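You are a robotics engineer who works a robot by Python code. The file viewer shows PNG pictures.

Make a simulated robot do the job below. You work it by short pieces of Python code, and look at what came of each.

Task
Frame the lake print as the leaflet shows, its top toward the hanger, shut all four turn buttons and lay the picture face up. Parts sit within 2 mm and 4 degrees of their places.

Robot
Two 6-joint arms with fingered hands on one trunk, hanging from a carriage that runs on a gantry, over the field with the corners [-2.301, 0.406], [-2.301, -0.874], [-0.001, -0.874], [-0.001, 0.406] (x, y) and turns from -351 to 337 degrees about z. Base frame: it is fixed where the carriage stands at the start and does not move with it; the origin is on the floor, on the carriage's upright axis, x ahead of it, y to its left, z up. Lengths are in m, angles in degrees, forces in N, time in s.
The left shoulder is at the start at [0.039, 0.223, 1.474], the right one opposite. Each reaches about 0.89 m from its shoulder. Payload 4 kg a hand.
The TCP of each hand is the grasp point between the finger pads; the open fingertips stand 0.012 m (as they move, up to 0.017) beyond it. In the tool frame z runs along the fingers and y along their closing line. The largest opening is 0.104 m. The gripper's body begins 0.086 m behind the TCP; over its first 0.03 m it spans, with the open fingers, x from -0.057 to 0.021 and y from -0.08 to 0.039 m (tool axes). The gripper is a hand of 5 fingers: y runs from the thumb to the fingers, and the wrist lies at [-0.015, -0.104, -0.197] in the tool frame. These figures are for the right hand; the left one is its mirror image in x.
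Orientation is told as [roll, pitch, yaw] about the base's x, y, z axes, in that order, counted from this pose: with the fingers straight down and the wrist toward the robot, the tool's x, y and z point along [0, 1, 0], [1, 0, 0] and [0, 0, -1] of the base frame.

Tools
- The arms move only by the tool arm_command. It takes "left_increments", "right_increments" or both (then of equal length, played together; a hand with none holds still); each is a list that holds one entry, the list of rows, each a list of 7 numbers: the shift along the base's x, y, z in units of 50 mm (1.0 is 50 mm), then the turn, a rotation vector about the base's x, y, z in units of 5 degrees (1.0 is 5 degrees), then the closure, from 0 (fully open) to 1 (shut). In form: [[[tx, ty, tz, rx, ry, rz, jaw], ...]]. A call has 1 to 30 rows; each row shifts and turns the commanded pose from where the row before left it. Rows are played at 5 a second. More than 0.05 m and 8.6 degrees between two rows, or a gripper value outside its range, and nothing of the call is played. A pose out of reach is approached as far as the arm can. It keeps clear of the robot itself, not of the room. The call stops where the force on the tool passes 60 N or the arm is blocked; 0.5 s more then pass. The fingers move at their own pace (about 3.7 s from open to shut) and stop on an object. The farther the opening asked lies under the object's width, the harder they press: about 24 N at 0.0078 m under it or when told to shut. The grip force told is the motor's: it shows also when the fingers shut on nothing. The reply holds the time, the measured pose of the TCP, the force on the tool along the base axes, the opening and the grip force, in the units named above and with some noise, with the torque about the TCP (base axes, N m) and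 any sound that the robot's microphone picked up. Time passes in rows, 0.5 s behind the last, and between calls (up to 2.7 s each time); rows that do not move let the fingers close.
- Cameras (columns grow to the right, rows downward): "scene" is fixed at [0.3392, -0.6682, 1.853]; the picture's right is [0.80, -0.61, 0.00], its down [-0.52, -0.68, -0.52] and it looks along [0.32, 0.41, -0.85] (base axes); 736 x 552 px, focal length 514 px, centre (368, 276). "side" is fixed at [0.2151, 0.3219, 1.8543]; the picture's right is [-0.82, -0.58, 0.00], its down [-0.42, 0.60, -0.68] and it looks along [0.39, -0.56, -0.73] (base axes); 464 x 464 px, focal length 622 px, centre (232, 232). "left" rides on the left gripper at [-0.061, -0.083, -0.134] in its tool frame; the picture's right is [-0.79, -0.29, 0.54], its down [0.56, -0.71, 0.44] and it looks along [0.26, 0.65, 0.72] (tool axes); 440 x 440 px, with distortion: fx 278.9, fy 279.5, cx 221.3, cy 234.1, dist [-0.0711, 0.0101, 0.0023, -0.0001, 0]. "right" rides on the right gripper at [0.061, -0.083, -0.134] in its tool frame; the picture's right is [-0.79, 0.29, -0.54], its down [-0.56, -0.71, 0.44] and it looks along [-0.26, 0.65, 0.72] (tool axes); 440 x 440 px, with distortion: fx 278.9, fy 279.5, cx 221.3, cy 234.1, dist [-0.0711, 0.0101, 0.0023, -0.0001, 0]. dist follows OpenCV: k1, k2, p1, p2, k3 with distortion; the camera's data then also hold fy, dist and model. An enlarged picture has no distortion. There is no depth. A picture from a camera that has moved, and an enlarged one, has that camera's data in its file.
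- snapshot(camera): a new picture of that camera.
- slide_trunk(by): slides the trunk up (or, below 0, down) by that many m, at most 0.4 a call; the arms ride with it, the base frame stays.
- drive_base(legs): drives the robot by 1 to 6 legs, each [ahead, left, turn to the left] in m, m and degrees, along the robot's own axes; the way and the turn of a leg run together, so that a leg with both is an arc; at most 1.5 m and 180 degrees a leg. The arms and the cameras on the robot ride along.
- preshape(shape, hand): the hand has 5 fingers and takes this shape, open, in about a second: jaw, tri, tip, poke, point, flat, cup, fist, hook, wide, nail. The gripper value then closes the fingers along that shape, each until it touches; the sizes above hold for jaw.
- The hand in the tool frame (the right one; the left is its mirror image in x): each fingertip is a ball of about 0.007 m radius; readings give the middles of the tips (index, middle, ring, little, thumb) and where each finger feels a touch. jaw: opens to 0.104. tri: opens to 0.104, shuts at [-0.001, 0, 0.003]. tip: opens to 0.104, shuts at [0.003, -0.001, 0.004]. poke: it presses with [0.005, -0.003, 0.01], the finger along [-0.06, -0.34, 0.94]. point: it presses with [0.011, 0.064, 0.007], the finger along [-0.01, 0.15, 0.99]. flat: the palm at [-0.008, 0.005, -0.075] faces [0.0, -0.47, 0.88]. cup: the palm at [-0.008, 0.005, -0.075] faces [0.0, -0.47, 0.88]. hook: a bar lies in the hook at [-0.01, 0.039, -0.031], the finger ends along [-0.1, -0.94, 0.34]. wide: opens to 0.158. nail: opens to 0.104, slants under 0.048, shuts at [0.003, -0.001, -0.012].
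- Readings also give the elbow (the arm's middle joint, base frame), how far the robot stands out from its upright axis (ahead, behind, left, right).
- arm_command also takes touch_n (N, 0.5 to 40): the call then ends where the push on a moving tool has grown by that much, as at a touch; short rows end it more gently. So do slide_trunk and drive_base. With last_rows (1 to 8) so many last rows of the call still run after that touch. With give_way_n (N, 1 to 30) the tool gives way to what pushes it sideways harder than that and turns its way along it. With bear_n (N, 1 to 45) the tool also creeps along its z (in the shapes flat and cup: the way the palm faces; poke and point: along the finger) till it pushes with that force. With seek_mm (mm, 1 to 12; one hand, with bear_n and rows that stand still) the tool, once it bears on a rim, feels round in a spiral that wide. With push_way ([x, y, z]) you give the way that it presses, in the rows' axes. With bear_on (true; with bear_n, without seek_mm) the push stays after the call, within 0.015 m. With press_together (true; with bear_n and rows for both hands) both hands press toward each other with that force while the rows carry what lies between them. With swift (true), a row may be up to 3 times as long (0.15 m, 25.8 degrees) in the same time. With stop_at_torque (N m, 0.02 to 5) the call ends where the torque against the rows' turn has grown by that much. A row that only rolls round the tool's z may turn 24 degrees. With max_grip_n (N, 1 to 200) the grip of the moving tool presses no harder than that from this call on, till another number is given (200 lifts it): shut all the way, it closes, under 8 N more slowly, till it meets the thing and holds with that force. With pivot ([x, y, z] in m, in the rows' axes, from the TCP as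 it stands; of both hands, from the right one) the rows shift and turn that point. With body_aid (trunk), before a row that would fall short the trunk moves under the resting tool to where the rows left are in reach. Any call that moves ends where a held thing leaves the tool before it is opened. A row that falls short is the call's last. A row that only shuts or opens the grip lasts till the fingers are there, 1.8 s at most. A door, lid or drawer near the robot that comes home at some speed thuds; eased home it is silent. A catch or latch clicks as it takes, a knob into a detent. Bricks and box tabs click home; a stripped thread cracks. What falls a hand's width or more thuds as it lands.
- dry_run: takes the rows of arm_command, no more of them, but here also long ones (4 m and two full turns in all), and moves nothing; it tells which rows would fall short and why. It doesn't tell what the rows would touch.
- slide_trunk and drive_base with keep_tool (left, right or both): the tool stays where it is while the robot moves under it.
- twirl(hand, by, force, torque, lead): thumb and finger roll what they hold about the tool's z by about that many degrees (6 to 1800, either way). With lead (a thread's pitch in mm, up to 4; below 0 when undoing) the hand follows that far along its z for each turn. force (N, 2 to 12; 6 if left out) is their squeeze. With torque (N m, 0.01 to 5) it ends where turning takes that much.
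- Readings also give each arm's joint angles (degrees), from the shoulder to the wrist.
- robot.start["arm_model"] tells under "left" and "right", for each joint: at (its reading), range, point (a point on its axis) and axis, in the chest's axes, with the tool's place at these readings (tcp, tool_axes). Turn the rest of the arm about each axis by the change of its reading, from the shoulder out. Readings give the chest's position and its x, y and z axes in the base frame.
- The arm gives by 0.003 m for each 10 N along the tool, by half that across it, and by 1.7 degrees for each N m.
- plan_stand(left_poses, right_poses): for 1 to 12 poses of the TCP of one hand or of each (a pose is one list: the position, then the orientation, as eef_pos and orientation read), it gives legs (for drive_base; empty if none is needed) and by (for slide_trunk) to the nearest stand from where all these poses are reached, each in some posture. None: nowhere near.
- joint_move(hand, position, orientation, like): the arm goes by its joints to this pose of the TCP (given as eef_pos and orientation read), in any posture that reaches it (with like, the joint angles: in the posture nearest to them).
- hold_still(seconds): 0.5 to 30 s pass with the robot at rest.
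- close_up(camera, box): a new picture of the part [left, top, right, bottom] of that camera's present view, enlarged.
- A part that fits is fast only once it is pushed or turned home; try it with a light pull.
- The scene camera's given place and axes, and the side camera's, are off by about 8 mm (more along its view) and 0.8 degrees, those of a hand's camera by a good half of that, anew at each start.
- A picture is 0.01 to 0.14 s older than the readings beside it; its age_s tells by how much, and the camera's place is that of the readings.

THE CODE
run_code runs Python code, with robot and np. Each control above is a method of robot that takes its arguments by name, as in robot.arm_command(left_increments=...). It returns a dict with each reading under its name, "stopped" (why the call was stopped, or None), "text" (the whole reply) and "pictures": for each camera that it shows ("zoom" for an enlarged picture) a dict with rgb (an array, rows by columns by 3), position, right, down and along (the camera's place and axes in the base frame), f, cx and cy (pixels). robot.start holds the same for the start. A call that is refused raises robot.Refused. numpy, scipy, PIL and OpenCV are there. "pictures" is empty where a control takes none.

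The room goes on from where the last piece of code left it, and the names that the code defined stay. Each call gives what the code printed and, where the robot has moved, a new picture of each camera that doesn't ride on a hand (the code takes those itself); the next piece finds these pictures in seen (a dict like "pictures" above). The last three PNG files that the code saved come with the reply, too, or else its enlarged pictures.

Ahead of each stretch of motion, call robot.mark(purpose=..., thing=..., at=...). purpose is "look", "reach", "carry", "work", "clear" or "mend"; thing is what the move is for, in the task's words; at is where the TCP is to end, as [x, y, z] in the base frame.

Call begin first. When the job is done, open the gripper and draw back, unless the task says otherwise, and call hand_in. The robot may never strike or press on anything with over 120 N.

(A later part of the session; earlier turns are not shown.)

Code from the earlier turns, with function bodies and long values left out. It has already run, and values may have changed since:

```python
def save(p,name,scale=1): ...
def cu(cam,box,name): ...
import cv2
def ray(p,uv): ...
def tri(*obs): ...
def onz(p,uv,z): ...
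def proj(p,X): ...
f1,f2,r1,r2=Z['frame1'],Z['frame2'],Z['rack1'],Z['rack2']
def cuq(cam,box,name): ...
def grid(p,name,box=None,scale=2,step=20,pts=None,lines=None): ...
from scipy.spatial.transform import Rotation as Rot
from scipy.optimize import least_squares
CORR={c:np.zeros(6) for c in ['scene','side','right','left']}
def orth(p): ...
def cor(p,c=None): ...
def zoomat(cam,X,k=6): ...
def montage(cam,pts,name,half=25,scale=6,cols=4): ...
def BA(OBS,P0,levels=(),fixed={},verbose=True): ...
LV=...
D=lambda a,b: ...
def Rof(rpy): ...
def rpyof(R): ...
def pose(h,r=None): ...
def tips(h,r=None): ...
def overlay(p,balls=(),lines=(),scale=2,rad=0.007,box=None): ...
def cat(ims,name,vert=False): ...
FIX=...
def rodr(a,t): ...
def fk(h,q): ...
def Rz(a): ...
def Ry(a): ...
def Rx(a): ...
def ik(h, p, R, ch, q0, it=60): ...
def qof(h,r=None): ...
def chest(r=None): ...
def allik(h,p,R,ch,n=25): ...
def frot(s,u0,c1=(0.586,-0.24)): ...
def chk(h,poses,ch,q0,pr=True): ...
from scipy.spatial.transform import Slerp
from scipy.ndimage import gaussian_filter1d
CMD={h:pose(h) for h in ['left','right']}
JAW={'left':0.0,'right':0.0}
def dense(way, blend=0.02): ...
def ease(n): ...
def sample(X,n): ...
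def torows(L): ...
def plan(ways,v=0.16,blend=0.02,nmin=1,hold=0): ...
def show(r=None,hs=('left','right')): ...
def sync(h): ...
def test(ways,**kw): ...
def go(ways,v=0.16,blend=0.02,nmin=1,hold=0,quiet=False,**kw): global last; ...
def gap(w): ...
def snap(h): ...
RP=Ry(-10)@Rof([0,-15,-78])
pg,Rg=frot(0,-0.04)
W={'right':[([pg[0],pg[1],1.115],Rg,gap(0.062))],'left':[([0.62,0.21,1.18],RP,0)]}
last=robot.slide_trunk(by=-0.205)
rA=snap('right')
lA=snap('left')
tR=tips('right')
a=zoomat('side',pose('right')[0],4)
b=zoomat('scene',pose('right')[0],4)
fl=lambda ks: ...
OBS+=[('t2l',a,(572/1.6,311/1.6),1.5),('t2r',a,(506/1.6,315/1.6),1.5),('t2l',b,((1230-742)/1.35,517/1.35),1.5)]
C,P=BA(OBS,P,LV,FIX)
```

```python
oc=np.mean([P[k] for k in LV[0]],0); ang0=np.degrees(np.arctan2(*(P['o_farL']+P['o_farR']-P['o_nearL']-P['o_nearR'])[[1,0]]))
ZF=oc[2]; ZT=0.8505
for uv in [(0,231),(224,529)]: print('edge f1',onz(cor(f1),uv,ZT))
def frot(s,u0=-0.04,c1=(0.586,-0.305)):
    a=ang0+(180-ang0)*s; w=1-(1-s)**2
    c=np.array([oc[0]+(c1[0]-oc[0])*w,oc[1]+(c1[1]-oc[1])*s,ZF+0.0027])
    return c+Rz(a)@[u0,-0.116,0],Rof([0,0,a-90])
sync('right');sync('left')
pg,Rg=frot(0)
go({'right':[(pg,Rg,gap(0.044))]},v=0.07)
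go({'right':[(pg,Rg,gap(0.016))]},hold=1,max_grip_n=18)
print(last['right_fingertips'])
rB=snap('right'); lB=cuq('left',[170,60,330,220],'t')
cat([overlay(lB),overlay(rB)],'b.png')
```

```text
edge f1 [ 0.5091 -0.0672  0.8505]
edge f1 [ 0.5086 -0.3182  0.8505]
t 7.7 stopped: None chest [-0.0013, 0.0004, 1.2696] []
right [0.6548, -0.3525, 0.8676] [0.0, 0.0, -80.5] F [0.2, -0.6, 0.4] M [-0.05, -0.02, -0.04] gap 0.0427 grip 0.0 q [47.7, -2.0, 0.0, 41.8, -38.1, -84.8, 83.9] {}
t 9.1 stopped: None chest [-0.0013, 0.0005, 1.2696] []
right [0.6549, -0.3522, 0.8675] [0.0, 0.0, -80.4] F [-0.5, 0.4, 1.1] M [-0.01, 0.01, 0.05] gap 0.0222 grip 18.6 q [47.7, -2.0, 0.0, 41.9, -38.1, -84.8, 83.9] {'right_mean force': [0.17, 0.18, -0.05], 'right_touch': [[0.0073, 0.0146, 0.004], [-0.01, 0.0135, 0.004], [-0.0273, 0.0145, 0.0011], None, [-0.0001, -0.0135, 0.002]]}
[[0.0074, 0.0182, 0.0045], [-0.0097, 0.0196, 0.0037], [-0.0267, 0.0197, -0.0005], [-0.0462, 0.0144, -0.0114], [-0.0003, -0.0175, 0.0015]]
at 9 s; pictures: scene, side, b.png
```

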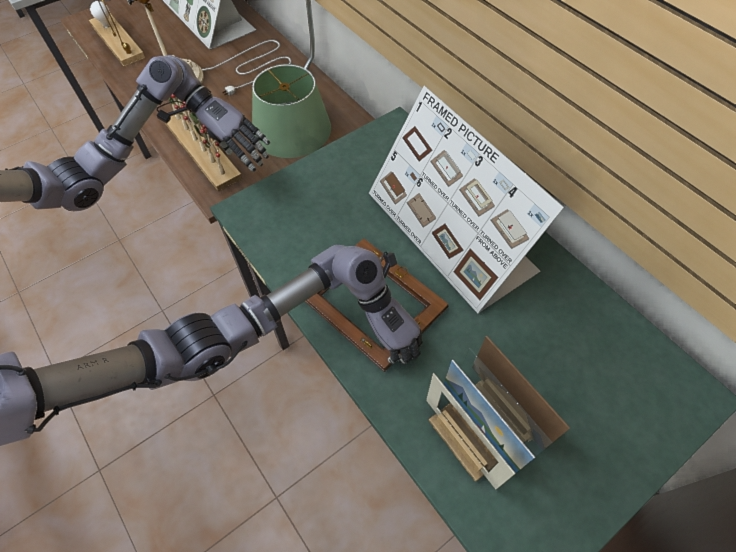

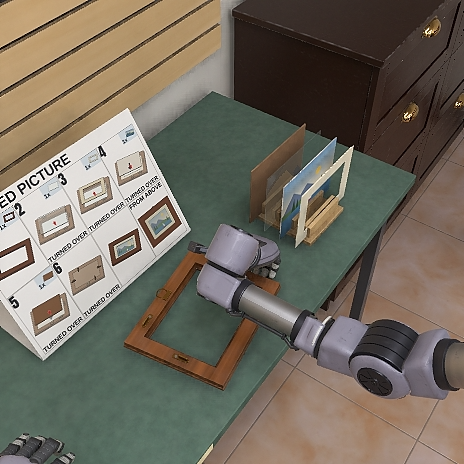

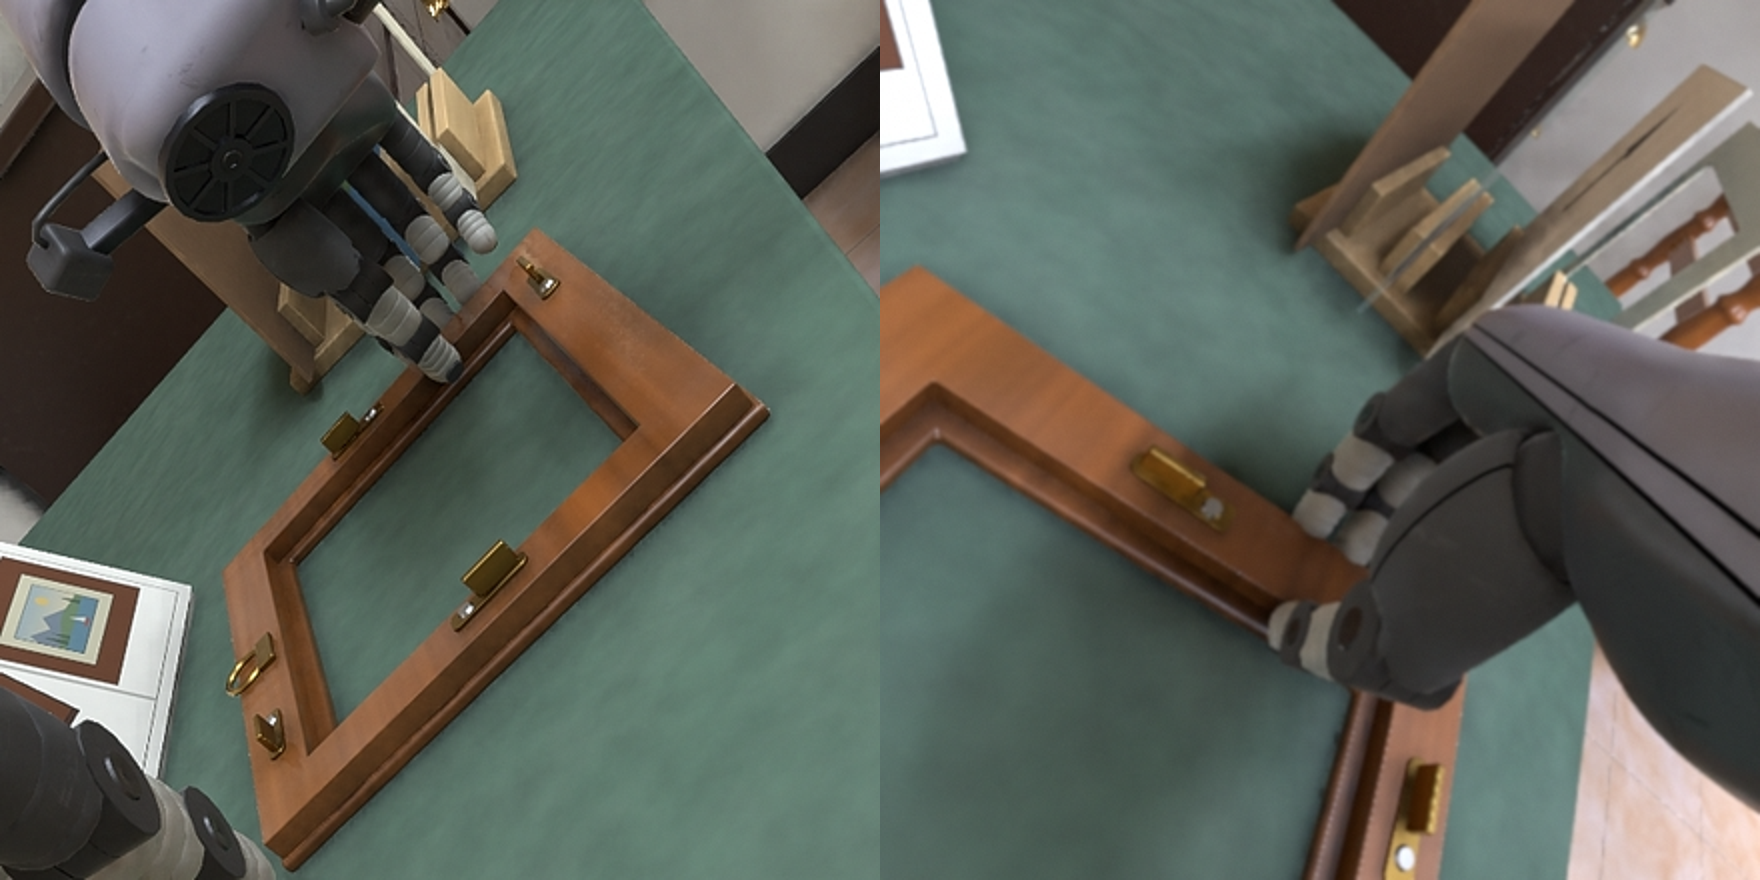

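```python
W={'right':[(frot(s)[0]+[0,0,0.0012*min(1,8*s,8*(1-s))],frot(s)[1],JAW['right']) for s in np.linspace(0,1,25)[1:]]}
test(W,v=0.2,blend=0)
robot.mark(purpose='carry',thing='frame',at=[float(x) for x in frot(1)[0]])
go(W,v=0.2,blend=0,hold=0)
rB=snap('right'); lB=cuq('left',[170,40,370,240],'t')
cat([overlay(lB),overlay(rB)],'b.png')
```

```text
right 24 rows; err 0.0001 qmin [ 45.  -2.  42. -38. -99. -85.] qmax [ 53.   4.  49.  39. -59.  84.] step [ 1.  1.  2.  6.  5. 10.]
every row is in reach
right fingertips at the last pose, as now bent (base frame): [[0.62, -0.172, 0.865], [0.637, -0.171, 0.865], [0.654, -0.171, 0.869], [0.673, -0.176, 0.88], [0.627, -0.208, 0.867]]
t 14.2 stopped: None chest [-0.0013, 0.0004, 1.2696] []
right [0.6273, -0.1901, 0.8687] [-0.2, 0.0, 89.8] F [0.0, 0.7, 0.8] M [0.02, -0.02, -0.14] gap 0.0208 grip 15.1 q [51.4, 2.2, 0.0, 48.7, 38.8, -98.7, -84.9] {'right_touch': [[0.0067, 0.0135, 0.0037], [-0.0106, 0.0129, 0.0052], [-0.0268, 0.0118, 0.0018], None, [-0.0001, -0.0131, 0.0022]]}
at 14 s; pictures: scene, side, b.png
```

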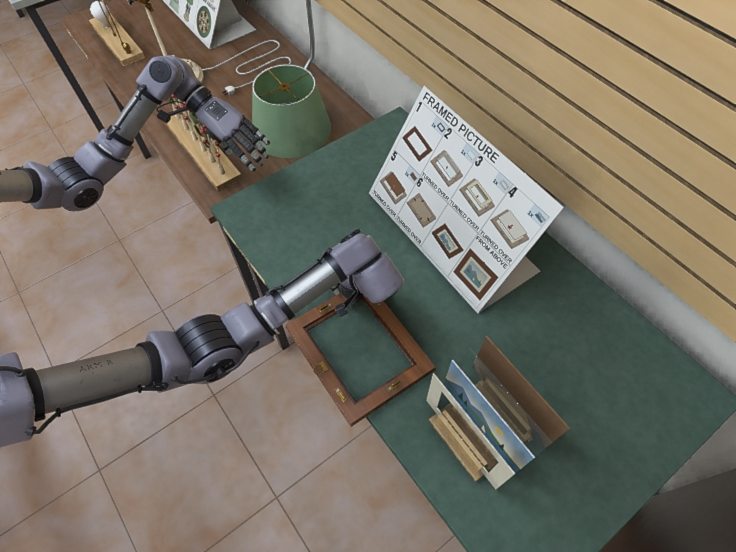

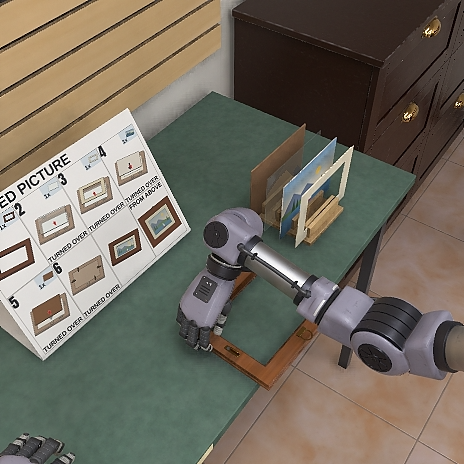

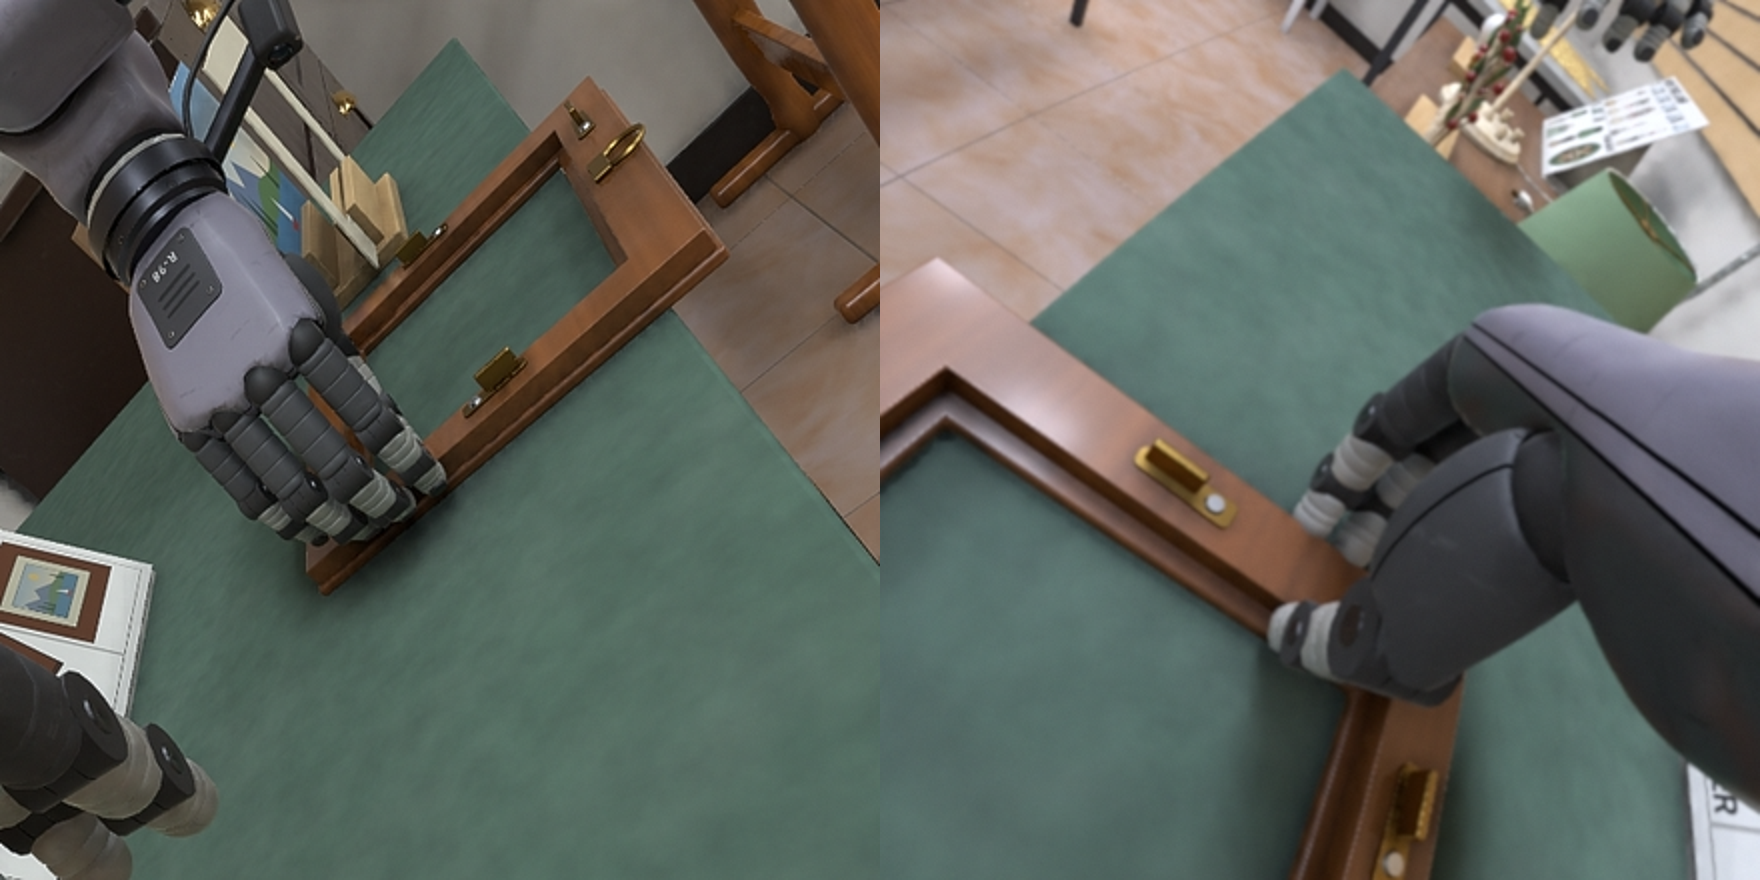

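```python
SC={k:Rz(180-ang0)@(P[j]-oc) for k,j in dict(near='b_far',left='b_R',far='b_near',right='b_L').items()}
print(SC)
FR=[np.array([0.586,-0.305,ZF]),-2.0]
def Fw(v): return FR[0]+np.asarray(v)@Rz(FR[1]).T
def Fl(X): return (np.asarray(X)-FR[0])@Rz(FR[1])
from scipy import ndimage as ndi
def screw(cam,X,maxd=0.012):
    p=zoomat(cam,X); q=cor(p); im=cv2.GaussianBlur(p['rgb'],(0,0),0.8).astype(float); uv=proj(q,X)[0]
    m=(im[...,2]/(im[...,0]+1)>0.78)&(im[...,0]/(im[...,1]+1)>0.93)&(im[...,1]>85)
    m=ndi.binary_opening(m,iterations=2); lab,n=ndi.label(m); best=None
    for i in range(1,n+1):
        ys,xs=np.nonzero(lab==i)
        if not 80<len(xs)<330: continue
        ring=ndi.binary_dilation(lab==i,iterations=6)&~ndi.binary_dilation(lab==i,iterations=4)
        if (im[ring][:,2]/(im[ring][:,0]+1)<0.62).mean()<0.8: continue
        c=np.array([xs.mean()+.5,ys.mean()+.5]); Y=onz(q,c,X[2]-0.0001); d=np.linalg.norm(Y-X)
        if d<maxd and (best is None or d<best[0]): best=(d,Y)
    return None if best is None else best[1]
def fitframe(maxd=0.012,pr=True):
    ob=[(k,c,screw(c,Fw(v),maxd)) for k,v in SC.items() for c in ('scene','side')]; ob=[o for o in ob if o[2] is not None]
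    f=lambda x:np.concatenate([((Rz(x[2])@SC[k])[:2]+x[:2]-Y[:2])*1000 for k,c,Y in ob])
    s=least_squares(f,[*FR[0][:2],FR[1]],loss='soft_l1',f_scale=0.3)
    if len(set(o[0] for o in ob))>=2: FR[0]=np.array([*s.x[:2],ZF]);FR[1]=s.x[2]
    if pr: print('frame',FR,[(k,c,r.round(1).tolist()) for (k,c,Y),r in zip(ob,s.fun.reshape(-1,2))])
fitframe()
```

```text
{'near': array([-0.0891, -0.06  ,  0.0033]), 'left': array([-0.0001,  0.1145,  0.0032]), 'far': array([0.0889, 0.055 , 0.0033]), 'right': array([-0.0001, -0.1145,  0.0033])}
frame [array([ 0.5829, -0.3027,  0.8657]), np.float64(-2.897768332322743)] [('near', 'scene', [0.1, -0.0]), ('left', 'scene', [-0.0, -0.0]), ('right', 'scene', [-0.1, 0.0])]
at 14 s; pictures: 091_zoom.png, 092_zoom.png, 093_zoom.png
```

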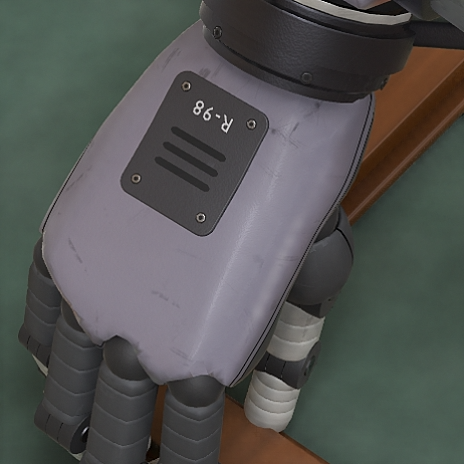

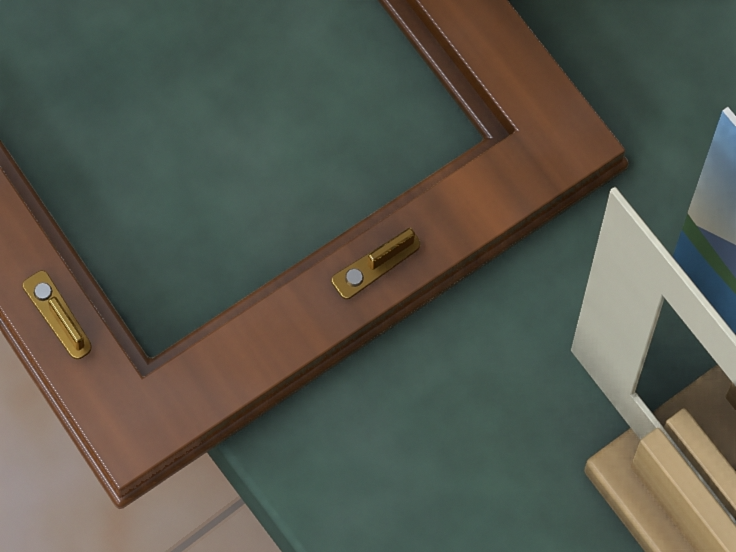

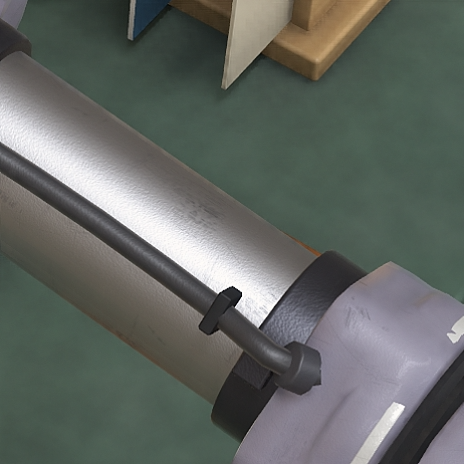

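```python
p,R=CMD['right']; c=FR[0]
go({'right':[(c+Rz(3)@(p-c)+[0.002,-0.003,-0.0003],Rz(3)@R,JAW['right'])]},v=0.06,quiet=True)
p,R=CMD['right']
robot.mark(purpose='clear',thing='frame',at=[float(p[0]),float(p[1]),0.90])
go({'right':[(p,R,gap(0.040))]},quiet=True,max_grip_n=200)
G=Rof([25,0,0]); RK=Rz(-1.83)
robot.mark(purpose='reach',thing='glass pane',at=[0.698,-0.583,1.006])
go({'right':[(p+[0,0,0.045],R,gap(0.040)),([0.696,-0.368,1.055],RK@G,gap(0.014))]},v=0.25,blend=0.015)
last=robot.drive_base(legs=[[0,-0.215,0]]); show(); print(last['robot x, y, heading'],last['right_fingertips'])
sync('left');sync('right')
fitframe()
def zoomhand(h,X,k=3):
    p=snap(h); u,v=proj(cor(p),X)[0]; w=round(440/k)
    l=int(np.clip(round(u-w/2),0,440-w)); t=int(np.clip(round(v-w/2),0,440-w)); return cuq(h,[l,t,l+w,t+w],'t')
tR=tips('right'); X=pose('right')[0]
a=zoomat('side',X,5); b=zoomhand('left',X,5); c=snap('right')
cat([overlay(a,tR,scale=1.8),overlay(b,tR)],'a.png'); overlay(c,tR,lines=[[P[s+'_L']+(P[s+'_R']-P[s+'_L'])*t for t in np.linspace(0,1,9)] for s in ['mat','pr','gl','bk']]).save('b.png')
```

```text
t 20.0 stopped: None chest [-0.0011, 0.0004, 1.2696] []
right [0.6958, -0.3682, 1.056] [25.1, 0.3, -1.8] F [0.5, 0.3, 1.1] M [0.04, -0.04, -0.01] gap 0.0133 grip 0.0 q [54.1, 21.8, 0.0, 67.9, 39.8, -86.4, 7.5] {}
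t 22.2 stopped: None chest [-0.0013, -0.2159, 1.2696] []
left [0.6199, -0.0036, 0.9751] [10.3, -16.9, -81.0] F [0.2, 0.0, 0.2] M [-0.01, 0.03, -0.02] gap 0.1035 grip 0.0 q [39.7, 14.0, 0.0, 83.0, 64.5, -96.5, -66.0] {}
right [0.6955, -0.5841, 1.0551] [25.1, 0.2, -1.6] F [-0.4, -0.3, 0.1] M [0.01, -0.03, 0.0] gap 0.013 grip 0.0 q [54.0, 21.7, 0.0, 67.9, 39.8, -86.4, 7.3] {}
[-0.0005, -0.218, -0.0] [[0.0068, 0.0138, 0.0041], [-0.0102, 0.0146, 0.0041], [-0.0262, 0.0134, 0.0002], [-0.0465, 0.0161, -0.0118], [0.0004, -0.0144, 0.0027]]
frame [array([ 0.5828, -0.3049,  0.8657]), np.float64(-0.6642288047336931)] [('near', 'scene', [0.1, 0.1]), ('left', 'scene', [-0.0, -0.1]), ('left', 'side', [-0.0, -0.0]), ('far', 'scene', [-0.0, 0.0]), ('right', 'scene', [-0.0, 0.1]), ('right', 'side', [0.0, -0.2])]
at 22 s; pictures: scene, side, a.png, b.png
```

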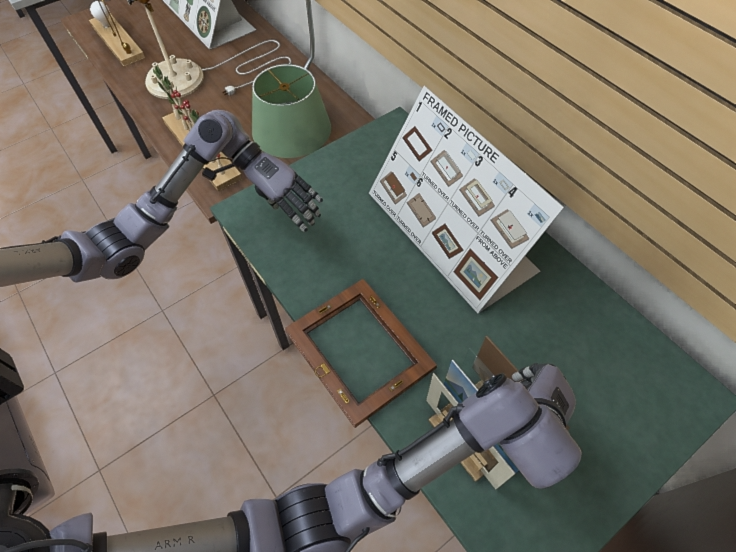

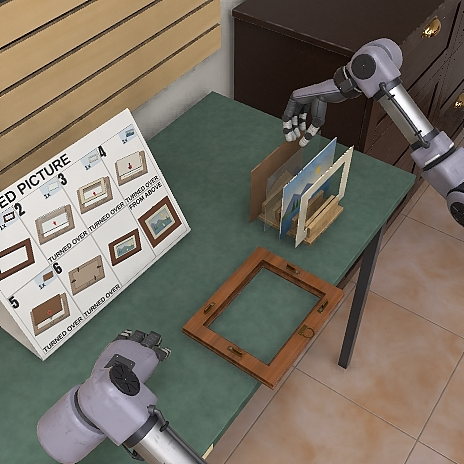

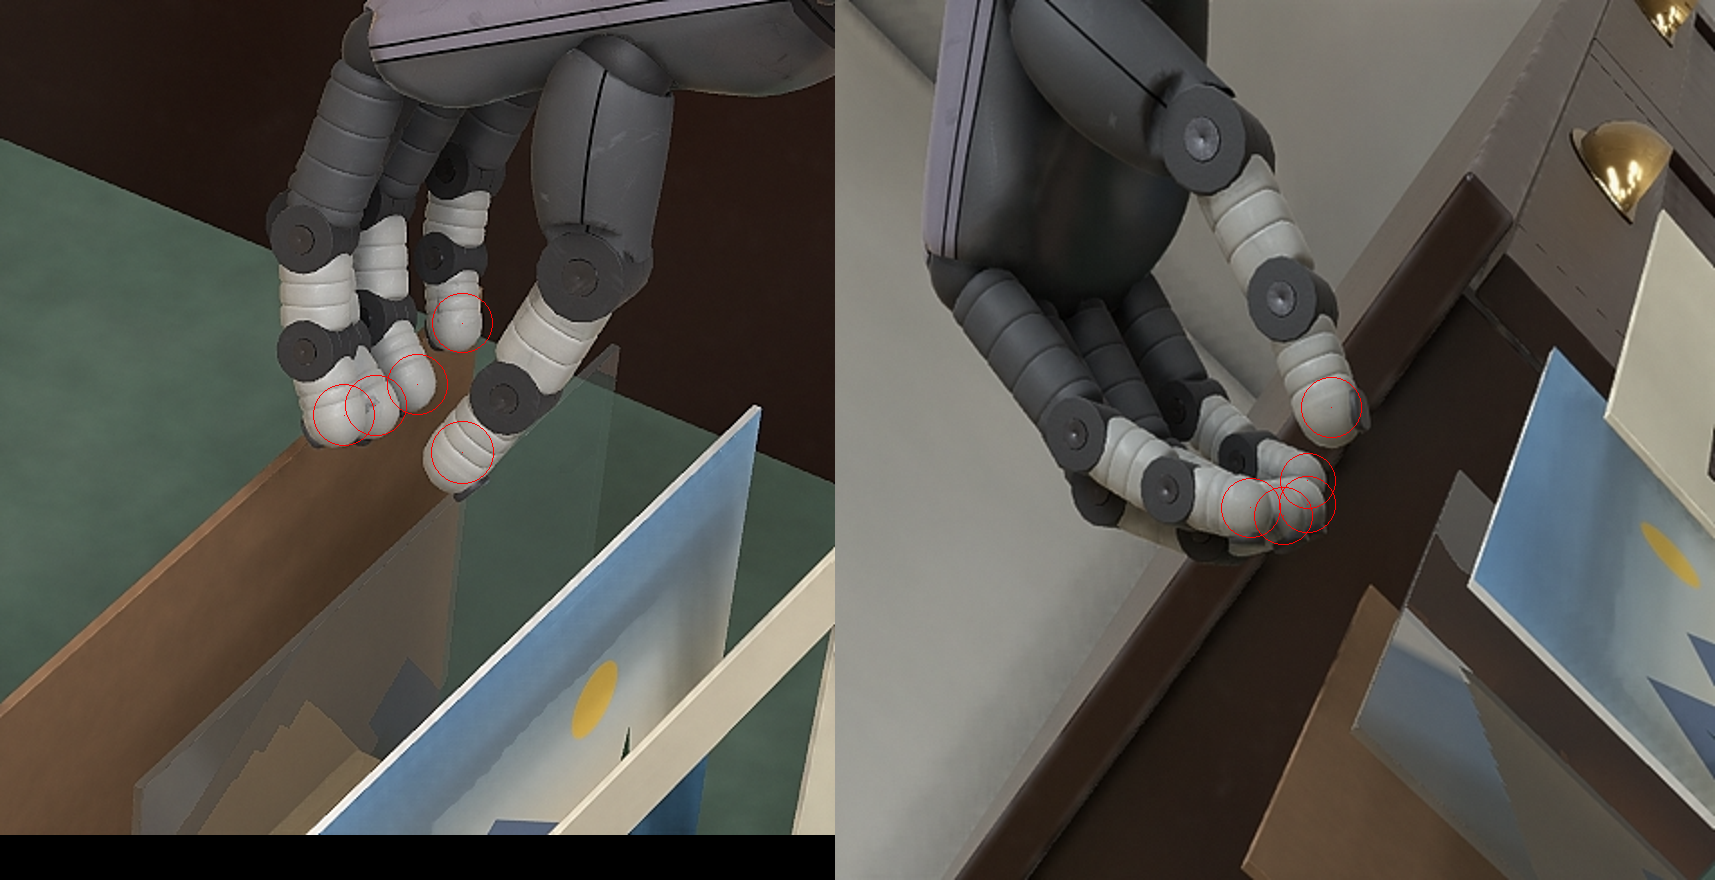

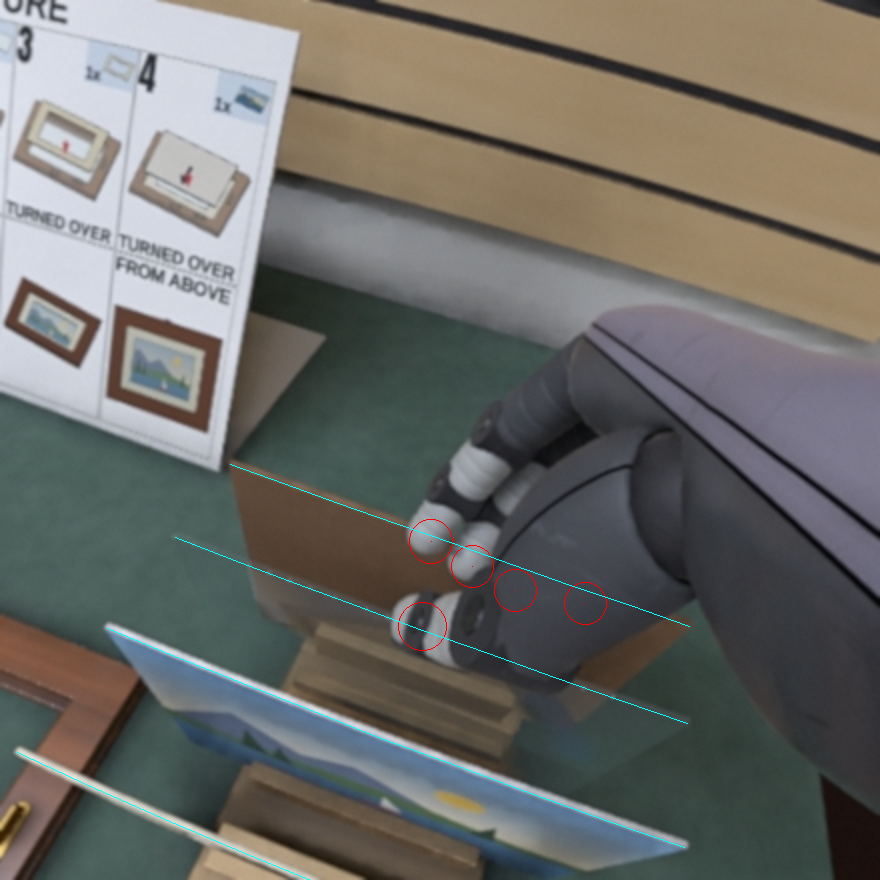

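```python
p,R=pose('right')
for k,(u,v) in dict(IP=((507,399),(1281,297)),MCP=((578,276),(1202,138)),DIP=((303,352),(1167,489)),PIP=((300,240),(1075,432)),tt=((457,459),(1328,411))).items():
    X,e=tri((cor(a),np.array(u)/1.8),(cor(b),(np.array(v)-[835,0])/2)); print(k,R.T@(X-p),e)
def onplane(q,uv,p0,n):
    o,d=ray(q,uv); return o+d*((p0-o)@n)/(d@n)
for k,v in dict(mDIP=(1203,538),mPIP=(1098,500),mDIPout=(1215,565)).items():
    print(k,R.T@(onplane(cor(b),(np.array(v)-[835,0])/2,p+R[:,0]*-0.002,R[:,0])-p))
r2c=cor(r2);r1c=cor(r1)
print('rack rail top',tri((r1c,(168,277)),(r2c,(249,380))))
print(onplane(r2c,(200,440),P['mat_L'],RK[:,1]),onplane(r2c,(148,412),P['pr_L'],RK[:,1]),onplane(r2c,(97,385),P['gl_L'],RK[:,1]),onplane(r2c,(50,359),P['bk_L'],RK[:,1]))
```

```text
IP [ 0.0114 -0.025  -0.016 ] [0.0004, 0.0004]
MCP [ 0.0149 -0.0341 -0.0489] [0.0001, 0.0001]
DIP [ 0.0186  0.0227 -0.0091] [0.0002, 0.0002]
PIP [ 0.0209  0.0306 -0.0332] [0.0002, 0.0002]
tt [ 0.003  -0.0144  0.0039] [0.0003, 0.0003]
mDIP [-0.002   0.031  -0.0049]
mPIP [-0.002   0.0456 -0.031 ]
mDIPout [-0.002   0.033   0.0013]
rack rail top (array([ 0.6119, -0.52  ,  0.8891]), [0.0005, 0.0005])
[ 0.6208 -0.4786  0.8625] [ 0.6613 -0.4797  0.8627] [ 0.7023 -0.4813  0.8619] [ 0.7408 -0.4824  0.8626]
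at 22 s; pictures: none, as the robot has not moved
```

```python
SH={s:(P[s+'_L']+P[s+'_R'])/2 for s in ['mat','pr','gl','bk']}
print(SH)
pg=SH['gl']+[0,-0.001,-0.0075]
go({'right':[(pg+[-0.001,0,0.028],RK@Ry(-14)@G,JAW['right']),(pg+[-0.001,0,0],RK@Ry(-14)@G,JAW['right'])]},v=0.08,blend=0.006)
go({'right':[(pg+[-0.0005,0,0],RK@Ry(-9)@G,gap(0.005)),(pg,RK@Ry(-1)@G,1.0)]},v=0.09,blend=0,hold=3,max_grip_n=18)
print(last['right_fingertips'])
tR=tips('right'); X=pose('right')[0]
a=zoomat('side',X,5); b=zoomhand('left',X,4)
cat([overlay(a,tR,scale=1.8),overlay(b,tR)],'a.png')
```

```text
{'mat': array([ 0.6155, -0.5799,  1.0139]), 'pr': array([ 0.6581, -0.5813,  1.014 ]), 'gl': array([ 0.6981, -0.5826,  1.0139]), 'bk': array([ 0.7381, -0.5838,  1.0139])}
t 24.4 stopped: None chest [-0.0013, -0.2162, 1.2696] []
right [0.6969, -0.5828, 1.0065] [24.9, -13.5, -1.8] F [0.4, 0.3, 0.3] M [-0.01, -0.01, -0.02] gap 0.013 grip 0.1 q [39.9, 24.1, 0.0, 78.0, 45.6, -68.2, 3.6] {}
t 26.4 stopped: None chest [-0.0014, -0.2163, 1.2696] []
right [0.698, -0.5836, 1.0062] [24.9, -0.9, -1.4] F [-0.8, -0.3, 0.3] M [-0.06, -0.06, 0.22] gap 0.0 grip 18.3 q [49.8, 21.4, 0.0, 66.2, 40.4, -80.1, 4.3] {'right_mean force': [0.51, -0.09, 0.17], 'right_touch': [[0.0059, 0.0003, 0.0035], [-0.0104, 0.0006, 0.0035], [-0.0261, 0.0002, 0.0], [-0.044, 0.0001, -0.0102], [-0.0002, -0.0019, 0.0028]]}
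[[0.0062, 0.0048, 0.0025], [-0.01, 0.0056, 0.0043], [-0.0266, 0.0047, -0.0005], [-0.0443, 0.0038, -0.0111], [0.0003, -0.007, 0.0033]]
at 26 s; pictures: scene, side, a.png
```

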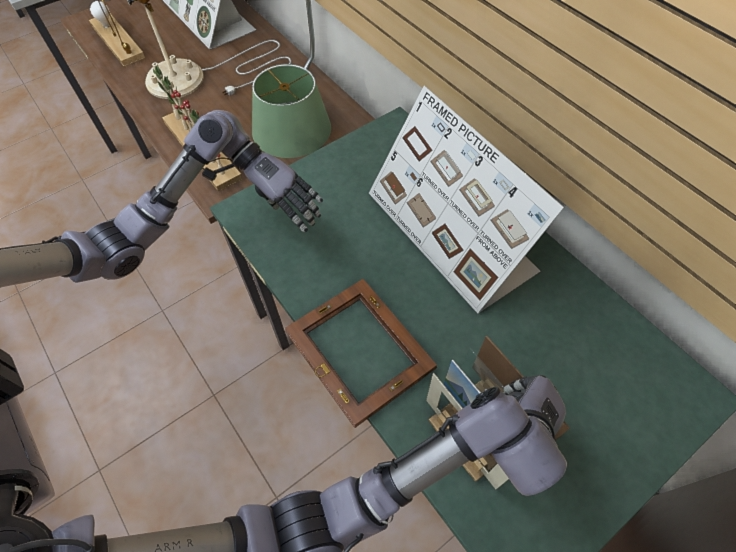

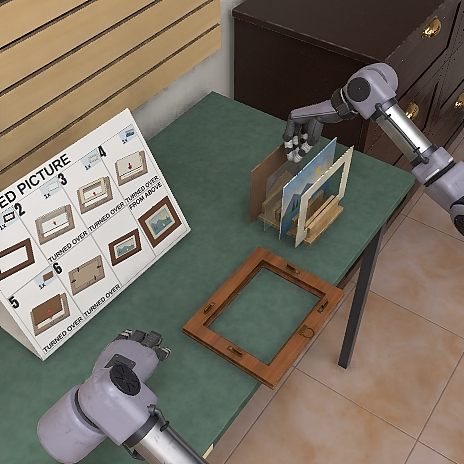

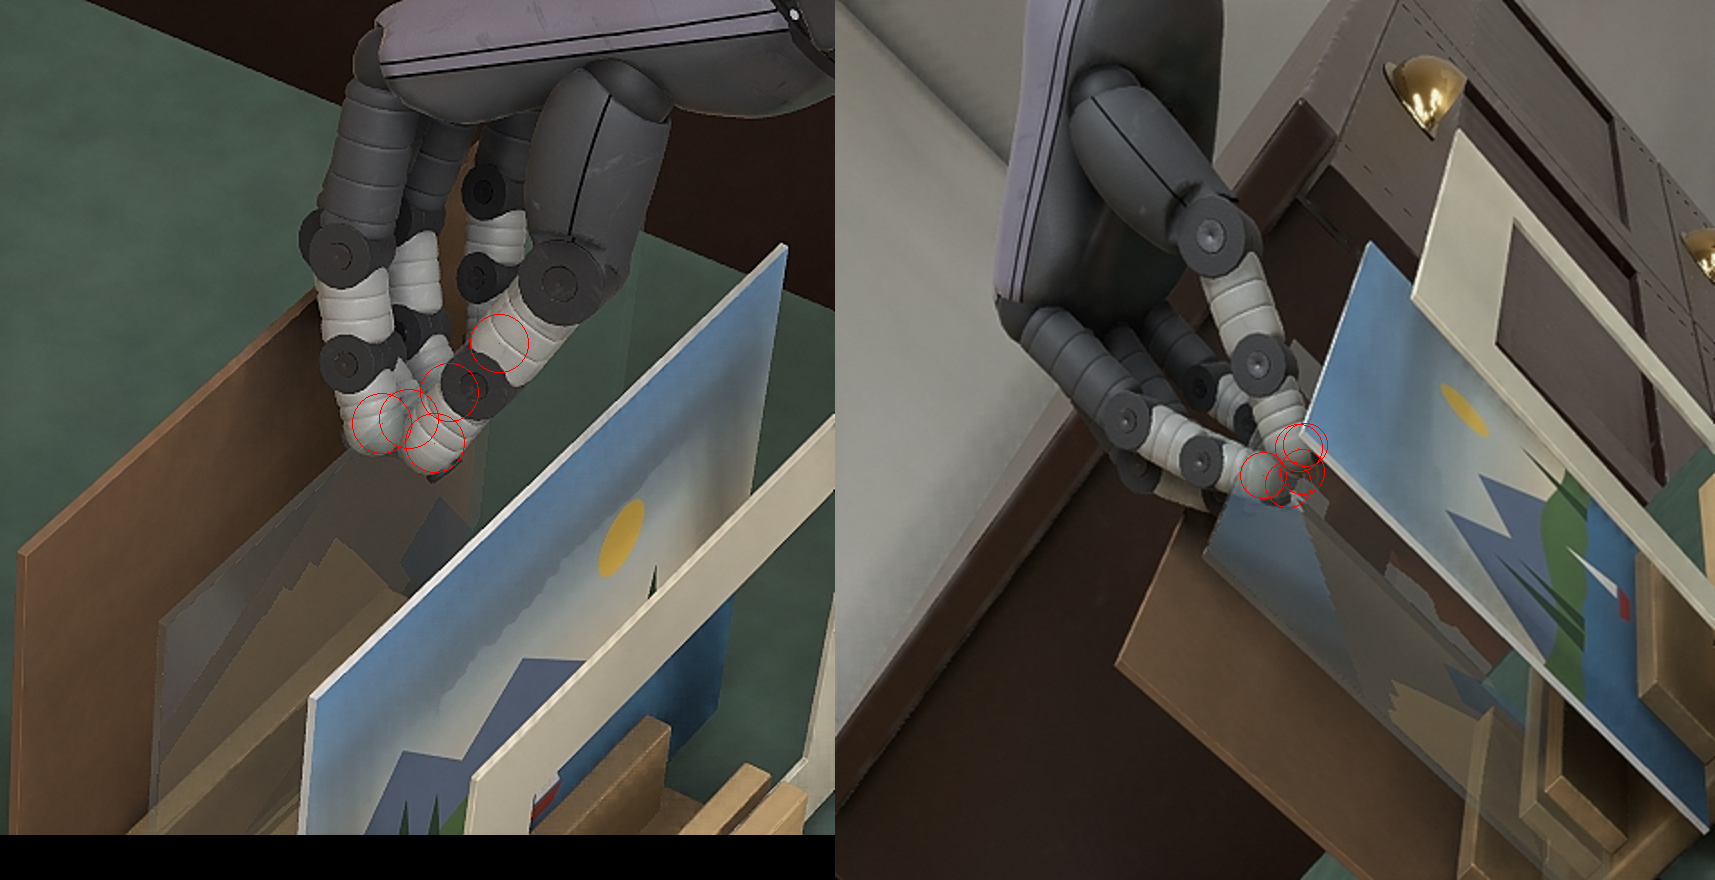

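```python
robot.mark(purpose='carry',thing='glass pane',at=[0.52,-0.305,0.895])
go({'right':[(pg+[0,0,0.004],Rz(0.2)@G,1.0),(pg+[0,0,0.042],Rz(0.7)@G,1.0)]},v=0.06,blend=0.003)
print(last['right_fingertips'])
tR=tips('right'); X=pose('right')[0]
a=zoomat('side',X-[0,0,0.08],2.8); b=zoomhand('left',X-[0,0,0.08],2.5); c=snap('right')
cat([overlay(a,scale=1.9),overlay(b)],'a.png'); overlay(c).save('b.png')
```

```text
t 28.1 stopped: None chest [-0.0014, -0.2162, 1.2696] []
right [0.6988, -0.5837, 1.0491] [24.9, -0.1, 0.4] F [0.6, -0.4, -1.3] M [0.0, -0.01, 0.01] gap 0.0 grip 18.3 q [54.7, 21.7, 0.0, 65.5, 40.8, -85.6, 4.2] {'right_touch': [[0.0065, 0.0023, 0.0035], [-0.0092, -0.0005, 0.0036], [-0.0253, -0.0024, 0.0], None, [0.0006, -0.001, 0.0022]]}
[[0.0055, 0.0076, 0.0042], [-0.0098, 0.0053, 0.003], [-0.0262, 0.004, 0.0], [-0.0421, 0.0018, -0.0132], [0.0007, -0.0064, 0.0014]]
at 28 s; pictures: scene, side, a.png, b.png
```

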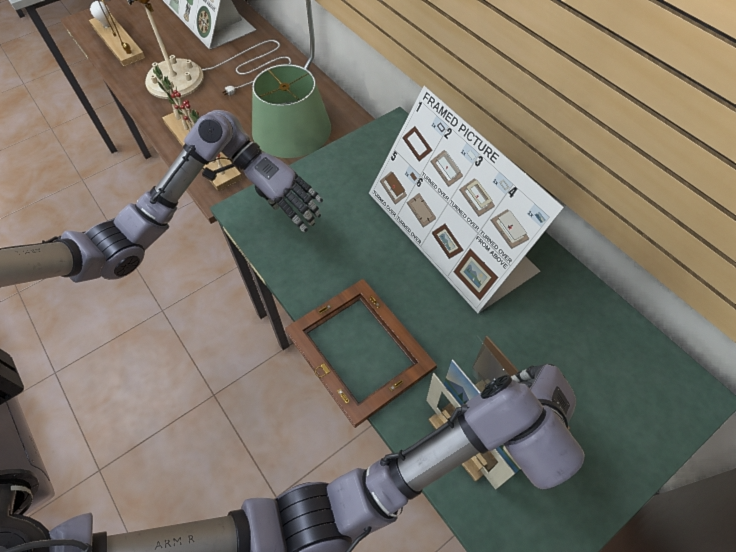

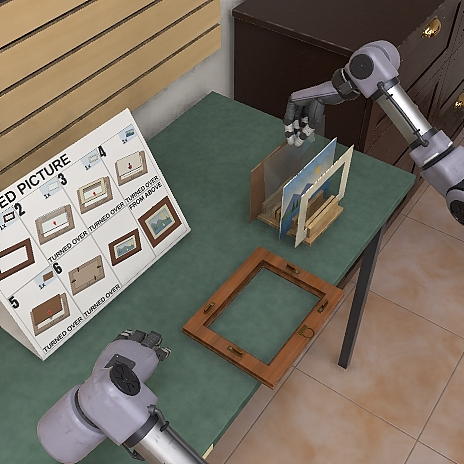

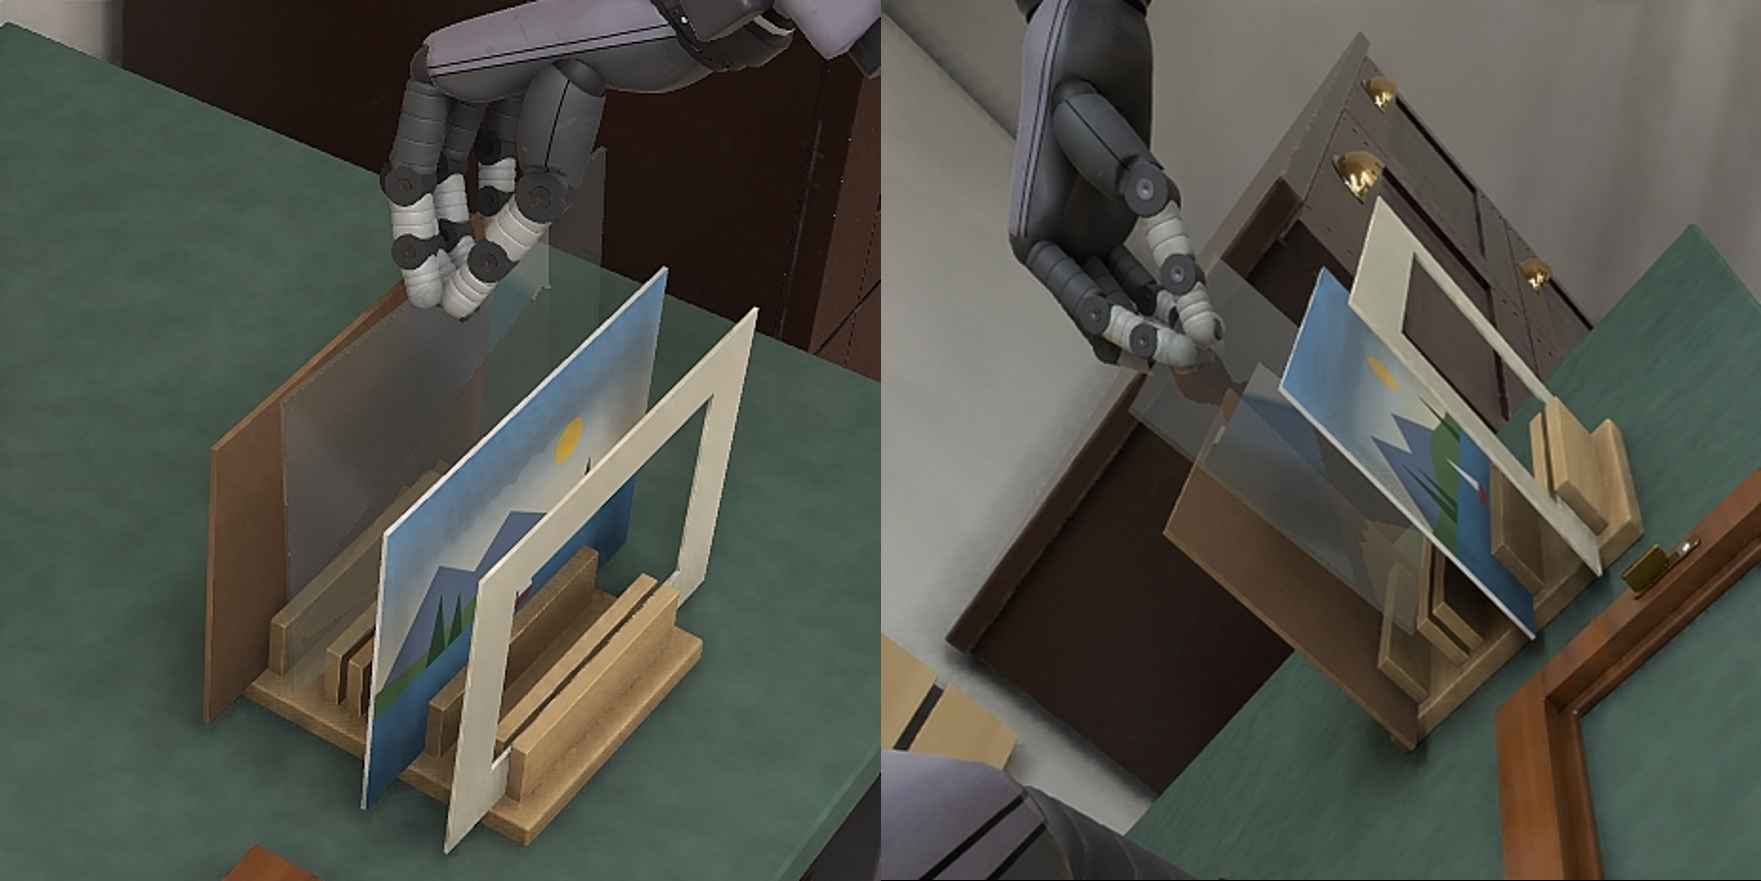

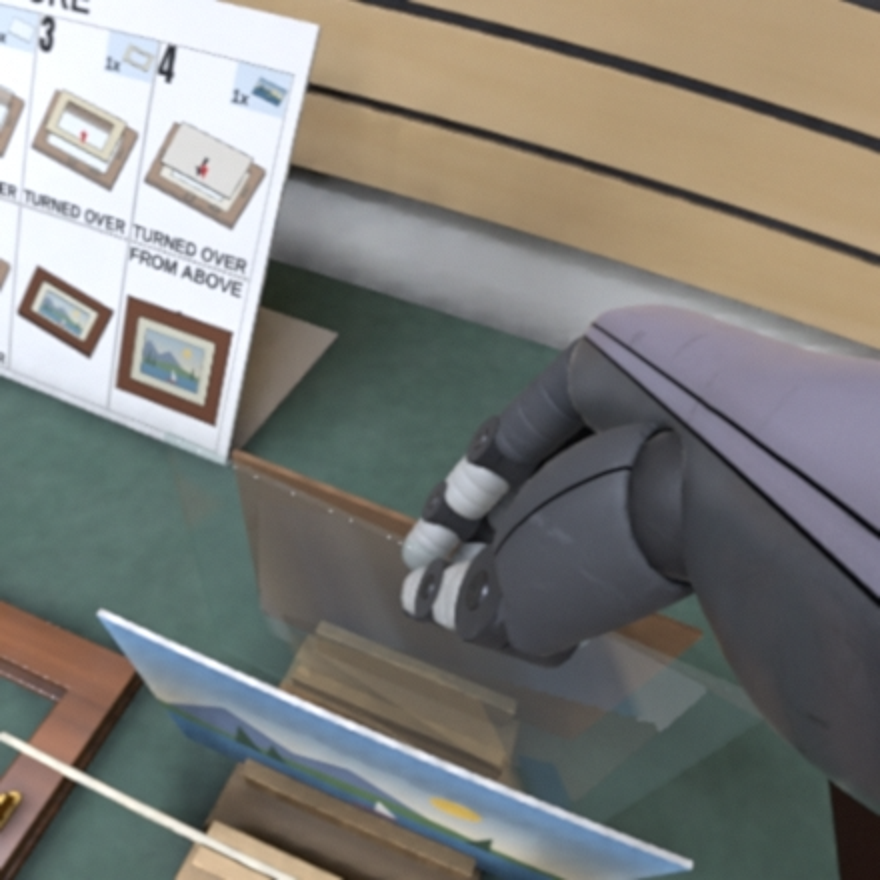

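```python
SW,SL=0.2032,0.1524
CN={'TL':np.array([-SL/2,SW/2,0]),'TR':np.array([-SL/2,-SW/2,0]),'BL':np.array([SL/2,SW/2,0]),'BR':np.array([SL/2,-SW/2,0])}
TH=0.0022
def cn(k): return CN[k[:2]]+np.array([0,0,{'':0,'+':TH/2,'-':-TH/2}[k[2:]]])
def fitsheet(obs,c0,R0_):
    def res(x):
        Rr=Rot.from_rotvec(x[3:]).as_matrix()@R0_; r=[]
        for k,p,uv in obs:
            q=cor(p); X=x[:3]+Rr@cn(k); w=1 if p['cam'] in('scene','side') else 0.3
            r+=list(w*(proj(q,X)[0]-uv)*1000*((X-q['position'])@q['along'])/q['f'])
        return np.array(r+list((x[:3]-c0)*10)+list(x[3:]*1))
    s=least_squares(res,np.r_[c0,0,0,0]); print('res mm',s.fun[:-6].round(1))
    return s.x[:3],Rot.from_rotvec(s.x[3:]).as_matrix()@R0_
def seths(c,Rs):
    global HS
    p,R=CMD['right']; HS=(R.T@(c-p),R.T@Rs)
def sheet():
    p,R=CMD['right']; return p+R@HS[0],R@HS[1]
def handfor(c,Rs):
    R=Rs@HS[1].T; return c-R@HS[0],R
def rep():
    c,Rs=sheet()
    for k in CN: print(k,c+Rs@CN[k],'in frame (underside) mm',(1000*Fl(c+Rs@cn(k+'-'))).round(1))
    print('roll,tilt,yaw',Rot.from_matrix(Rz(-FR[1])@Rs).as_euler('yxz',degrees=True)[[1,0,2]].round(2),'TCP in sheet',Rs.T@(CMD['right'][0]-c))
    print('rel to nominal',np.degrees(Rot.from_matrix((G.T@Ry(90)).T@HS[1]).as_rotvec()).round(1))
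A=lambda u,v:np.array([u,v])/1.9; B=lambda u,v:np.array([u-881,v])/2
c,Rs=fitsheet([('TL',a,A(283,401)),('TR',a,A(604,147)),('BL',a,A(294,692)),('TL',b,B(1130,408)),('TR',b,B(1222,259)),('BL',b,B(1412,634))],SH['gl']+[0,0,0.042-SL/2],Ry(90))
seths(c,Rs); rep()
```

```text
res mm [ 0.3 -0.4  0.4 -0.4 -0.3  0.8  0.2  0.3 -0.9  0.1  0.4  0.7]
TL [ 0.7112 -0.4825  1.0537] in frame (underside) mm [ 129.4 -176.   188. ]
TR [ 0.6899 -0.6845  1.0582] in frame (underside) mm [ 110.4 -378.3  192.5]
BL [ 0.7014 -0.4848  0.9016] in frame (underside) mm [ 119.6 -178.4   36. ]
BR [ 0.68   -0.6868  0.9061] in frame (underside) mm [ 100.6 -380.7   40.4]
roll,tilt,yaw [-1.26 93.58 -5.36] TCP in sheet [-0.0686 -0.0002 -0.0019]
rel to nominal [ 6.8  3.6 -1. ]
at 28 s; pictures: none, as the robot has not moved
```

```python
def at(bx,by,bz,tilt,roll=0):
    Rs=Rz(FR[1])@Rx(roll)@Ry(tilt); c=Fw([bx,by,bz])-Rs@[SL/2,0,-TH/2]; return handfor(c,Rs)
c0,_=sheet()
W={'right':[(*handfor(c0+[0.004,0.08,0],RK@Ry(91)),1.0),(*handfor(c0+[0.006,0.225,0],RK@Ry(90)),1.0),(*at(0.095,0,0.034,72),1.0),(*at(0.082,0,0.026,55),1.0),(*at(0.074,0,0.02,36),1.0)]}
test(W,v=0.18,blend=0.015)
```

```text
right 18 rows; err 0.0001 qmin [ -6. -19.  65.  12. -87. -47.] qmax [ 55.  22. 121.  48. -37.  11.] step [7. 5. 8. 9. 8. 9.]
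right hand would fall short: row 12, 13, 14, 15, 16, 17, 18 (row 12: the arm would meet the robot's body; short by 0.02 m and 6.0 degrees; another posture of the arm reaches the last pose; with body_aid the robot looks for a place from which the rows are in reach)
right fingertips at the last pose, as now bent (base frame): [[0.544, -0.296, 0.975], [0.55, -0.311, 0.971], [0.553, -0.327, 0.97], [0.55, -0.348, 0.972], [0.538, -0.304, 0.964]]
at 28 s; pictures: scene, side
```

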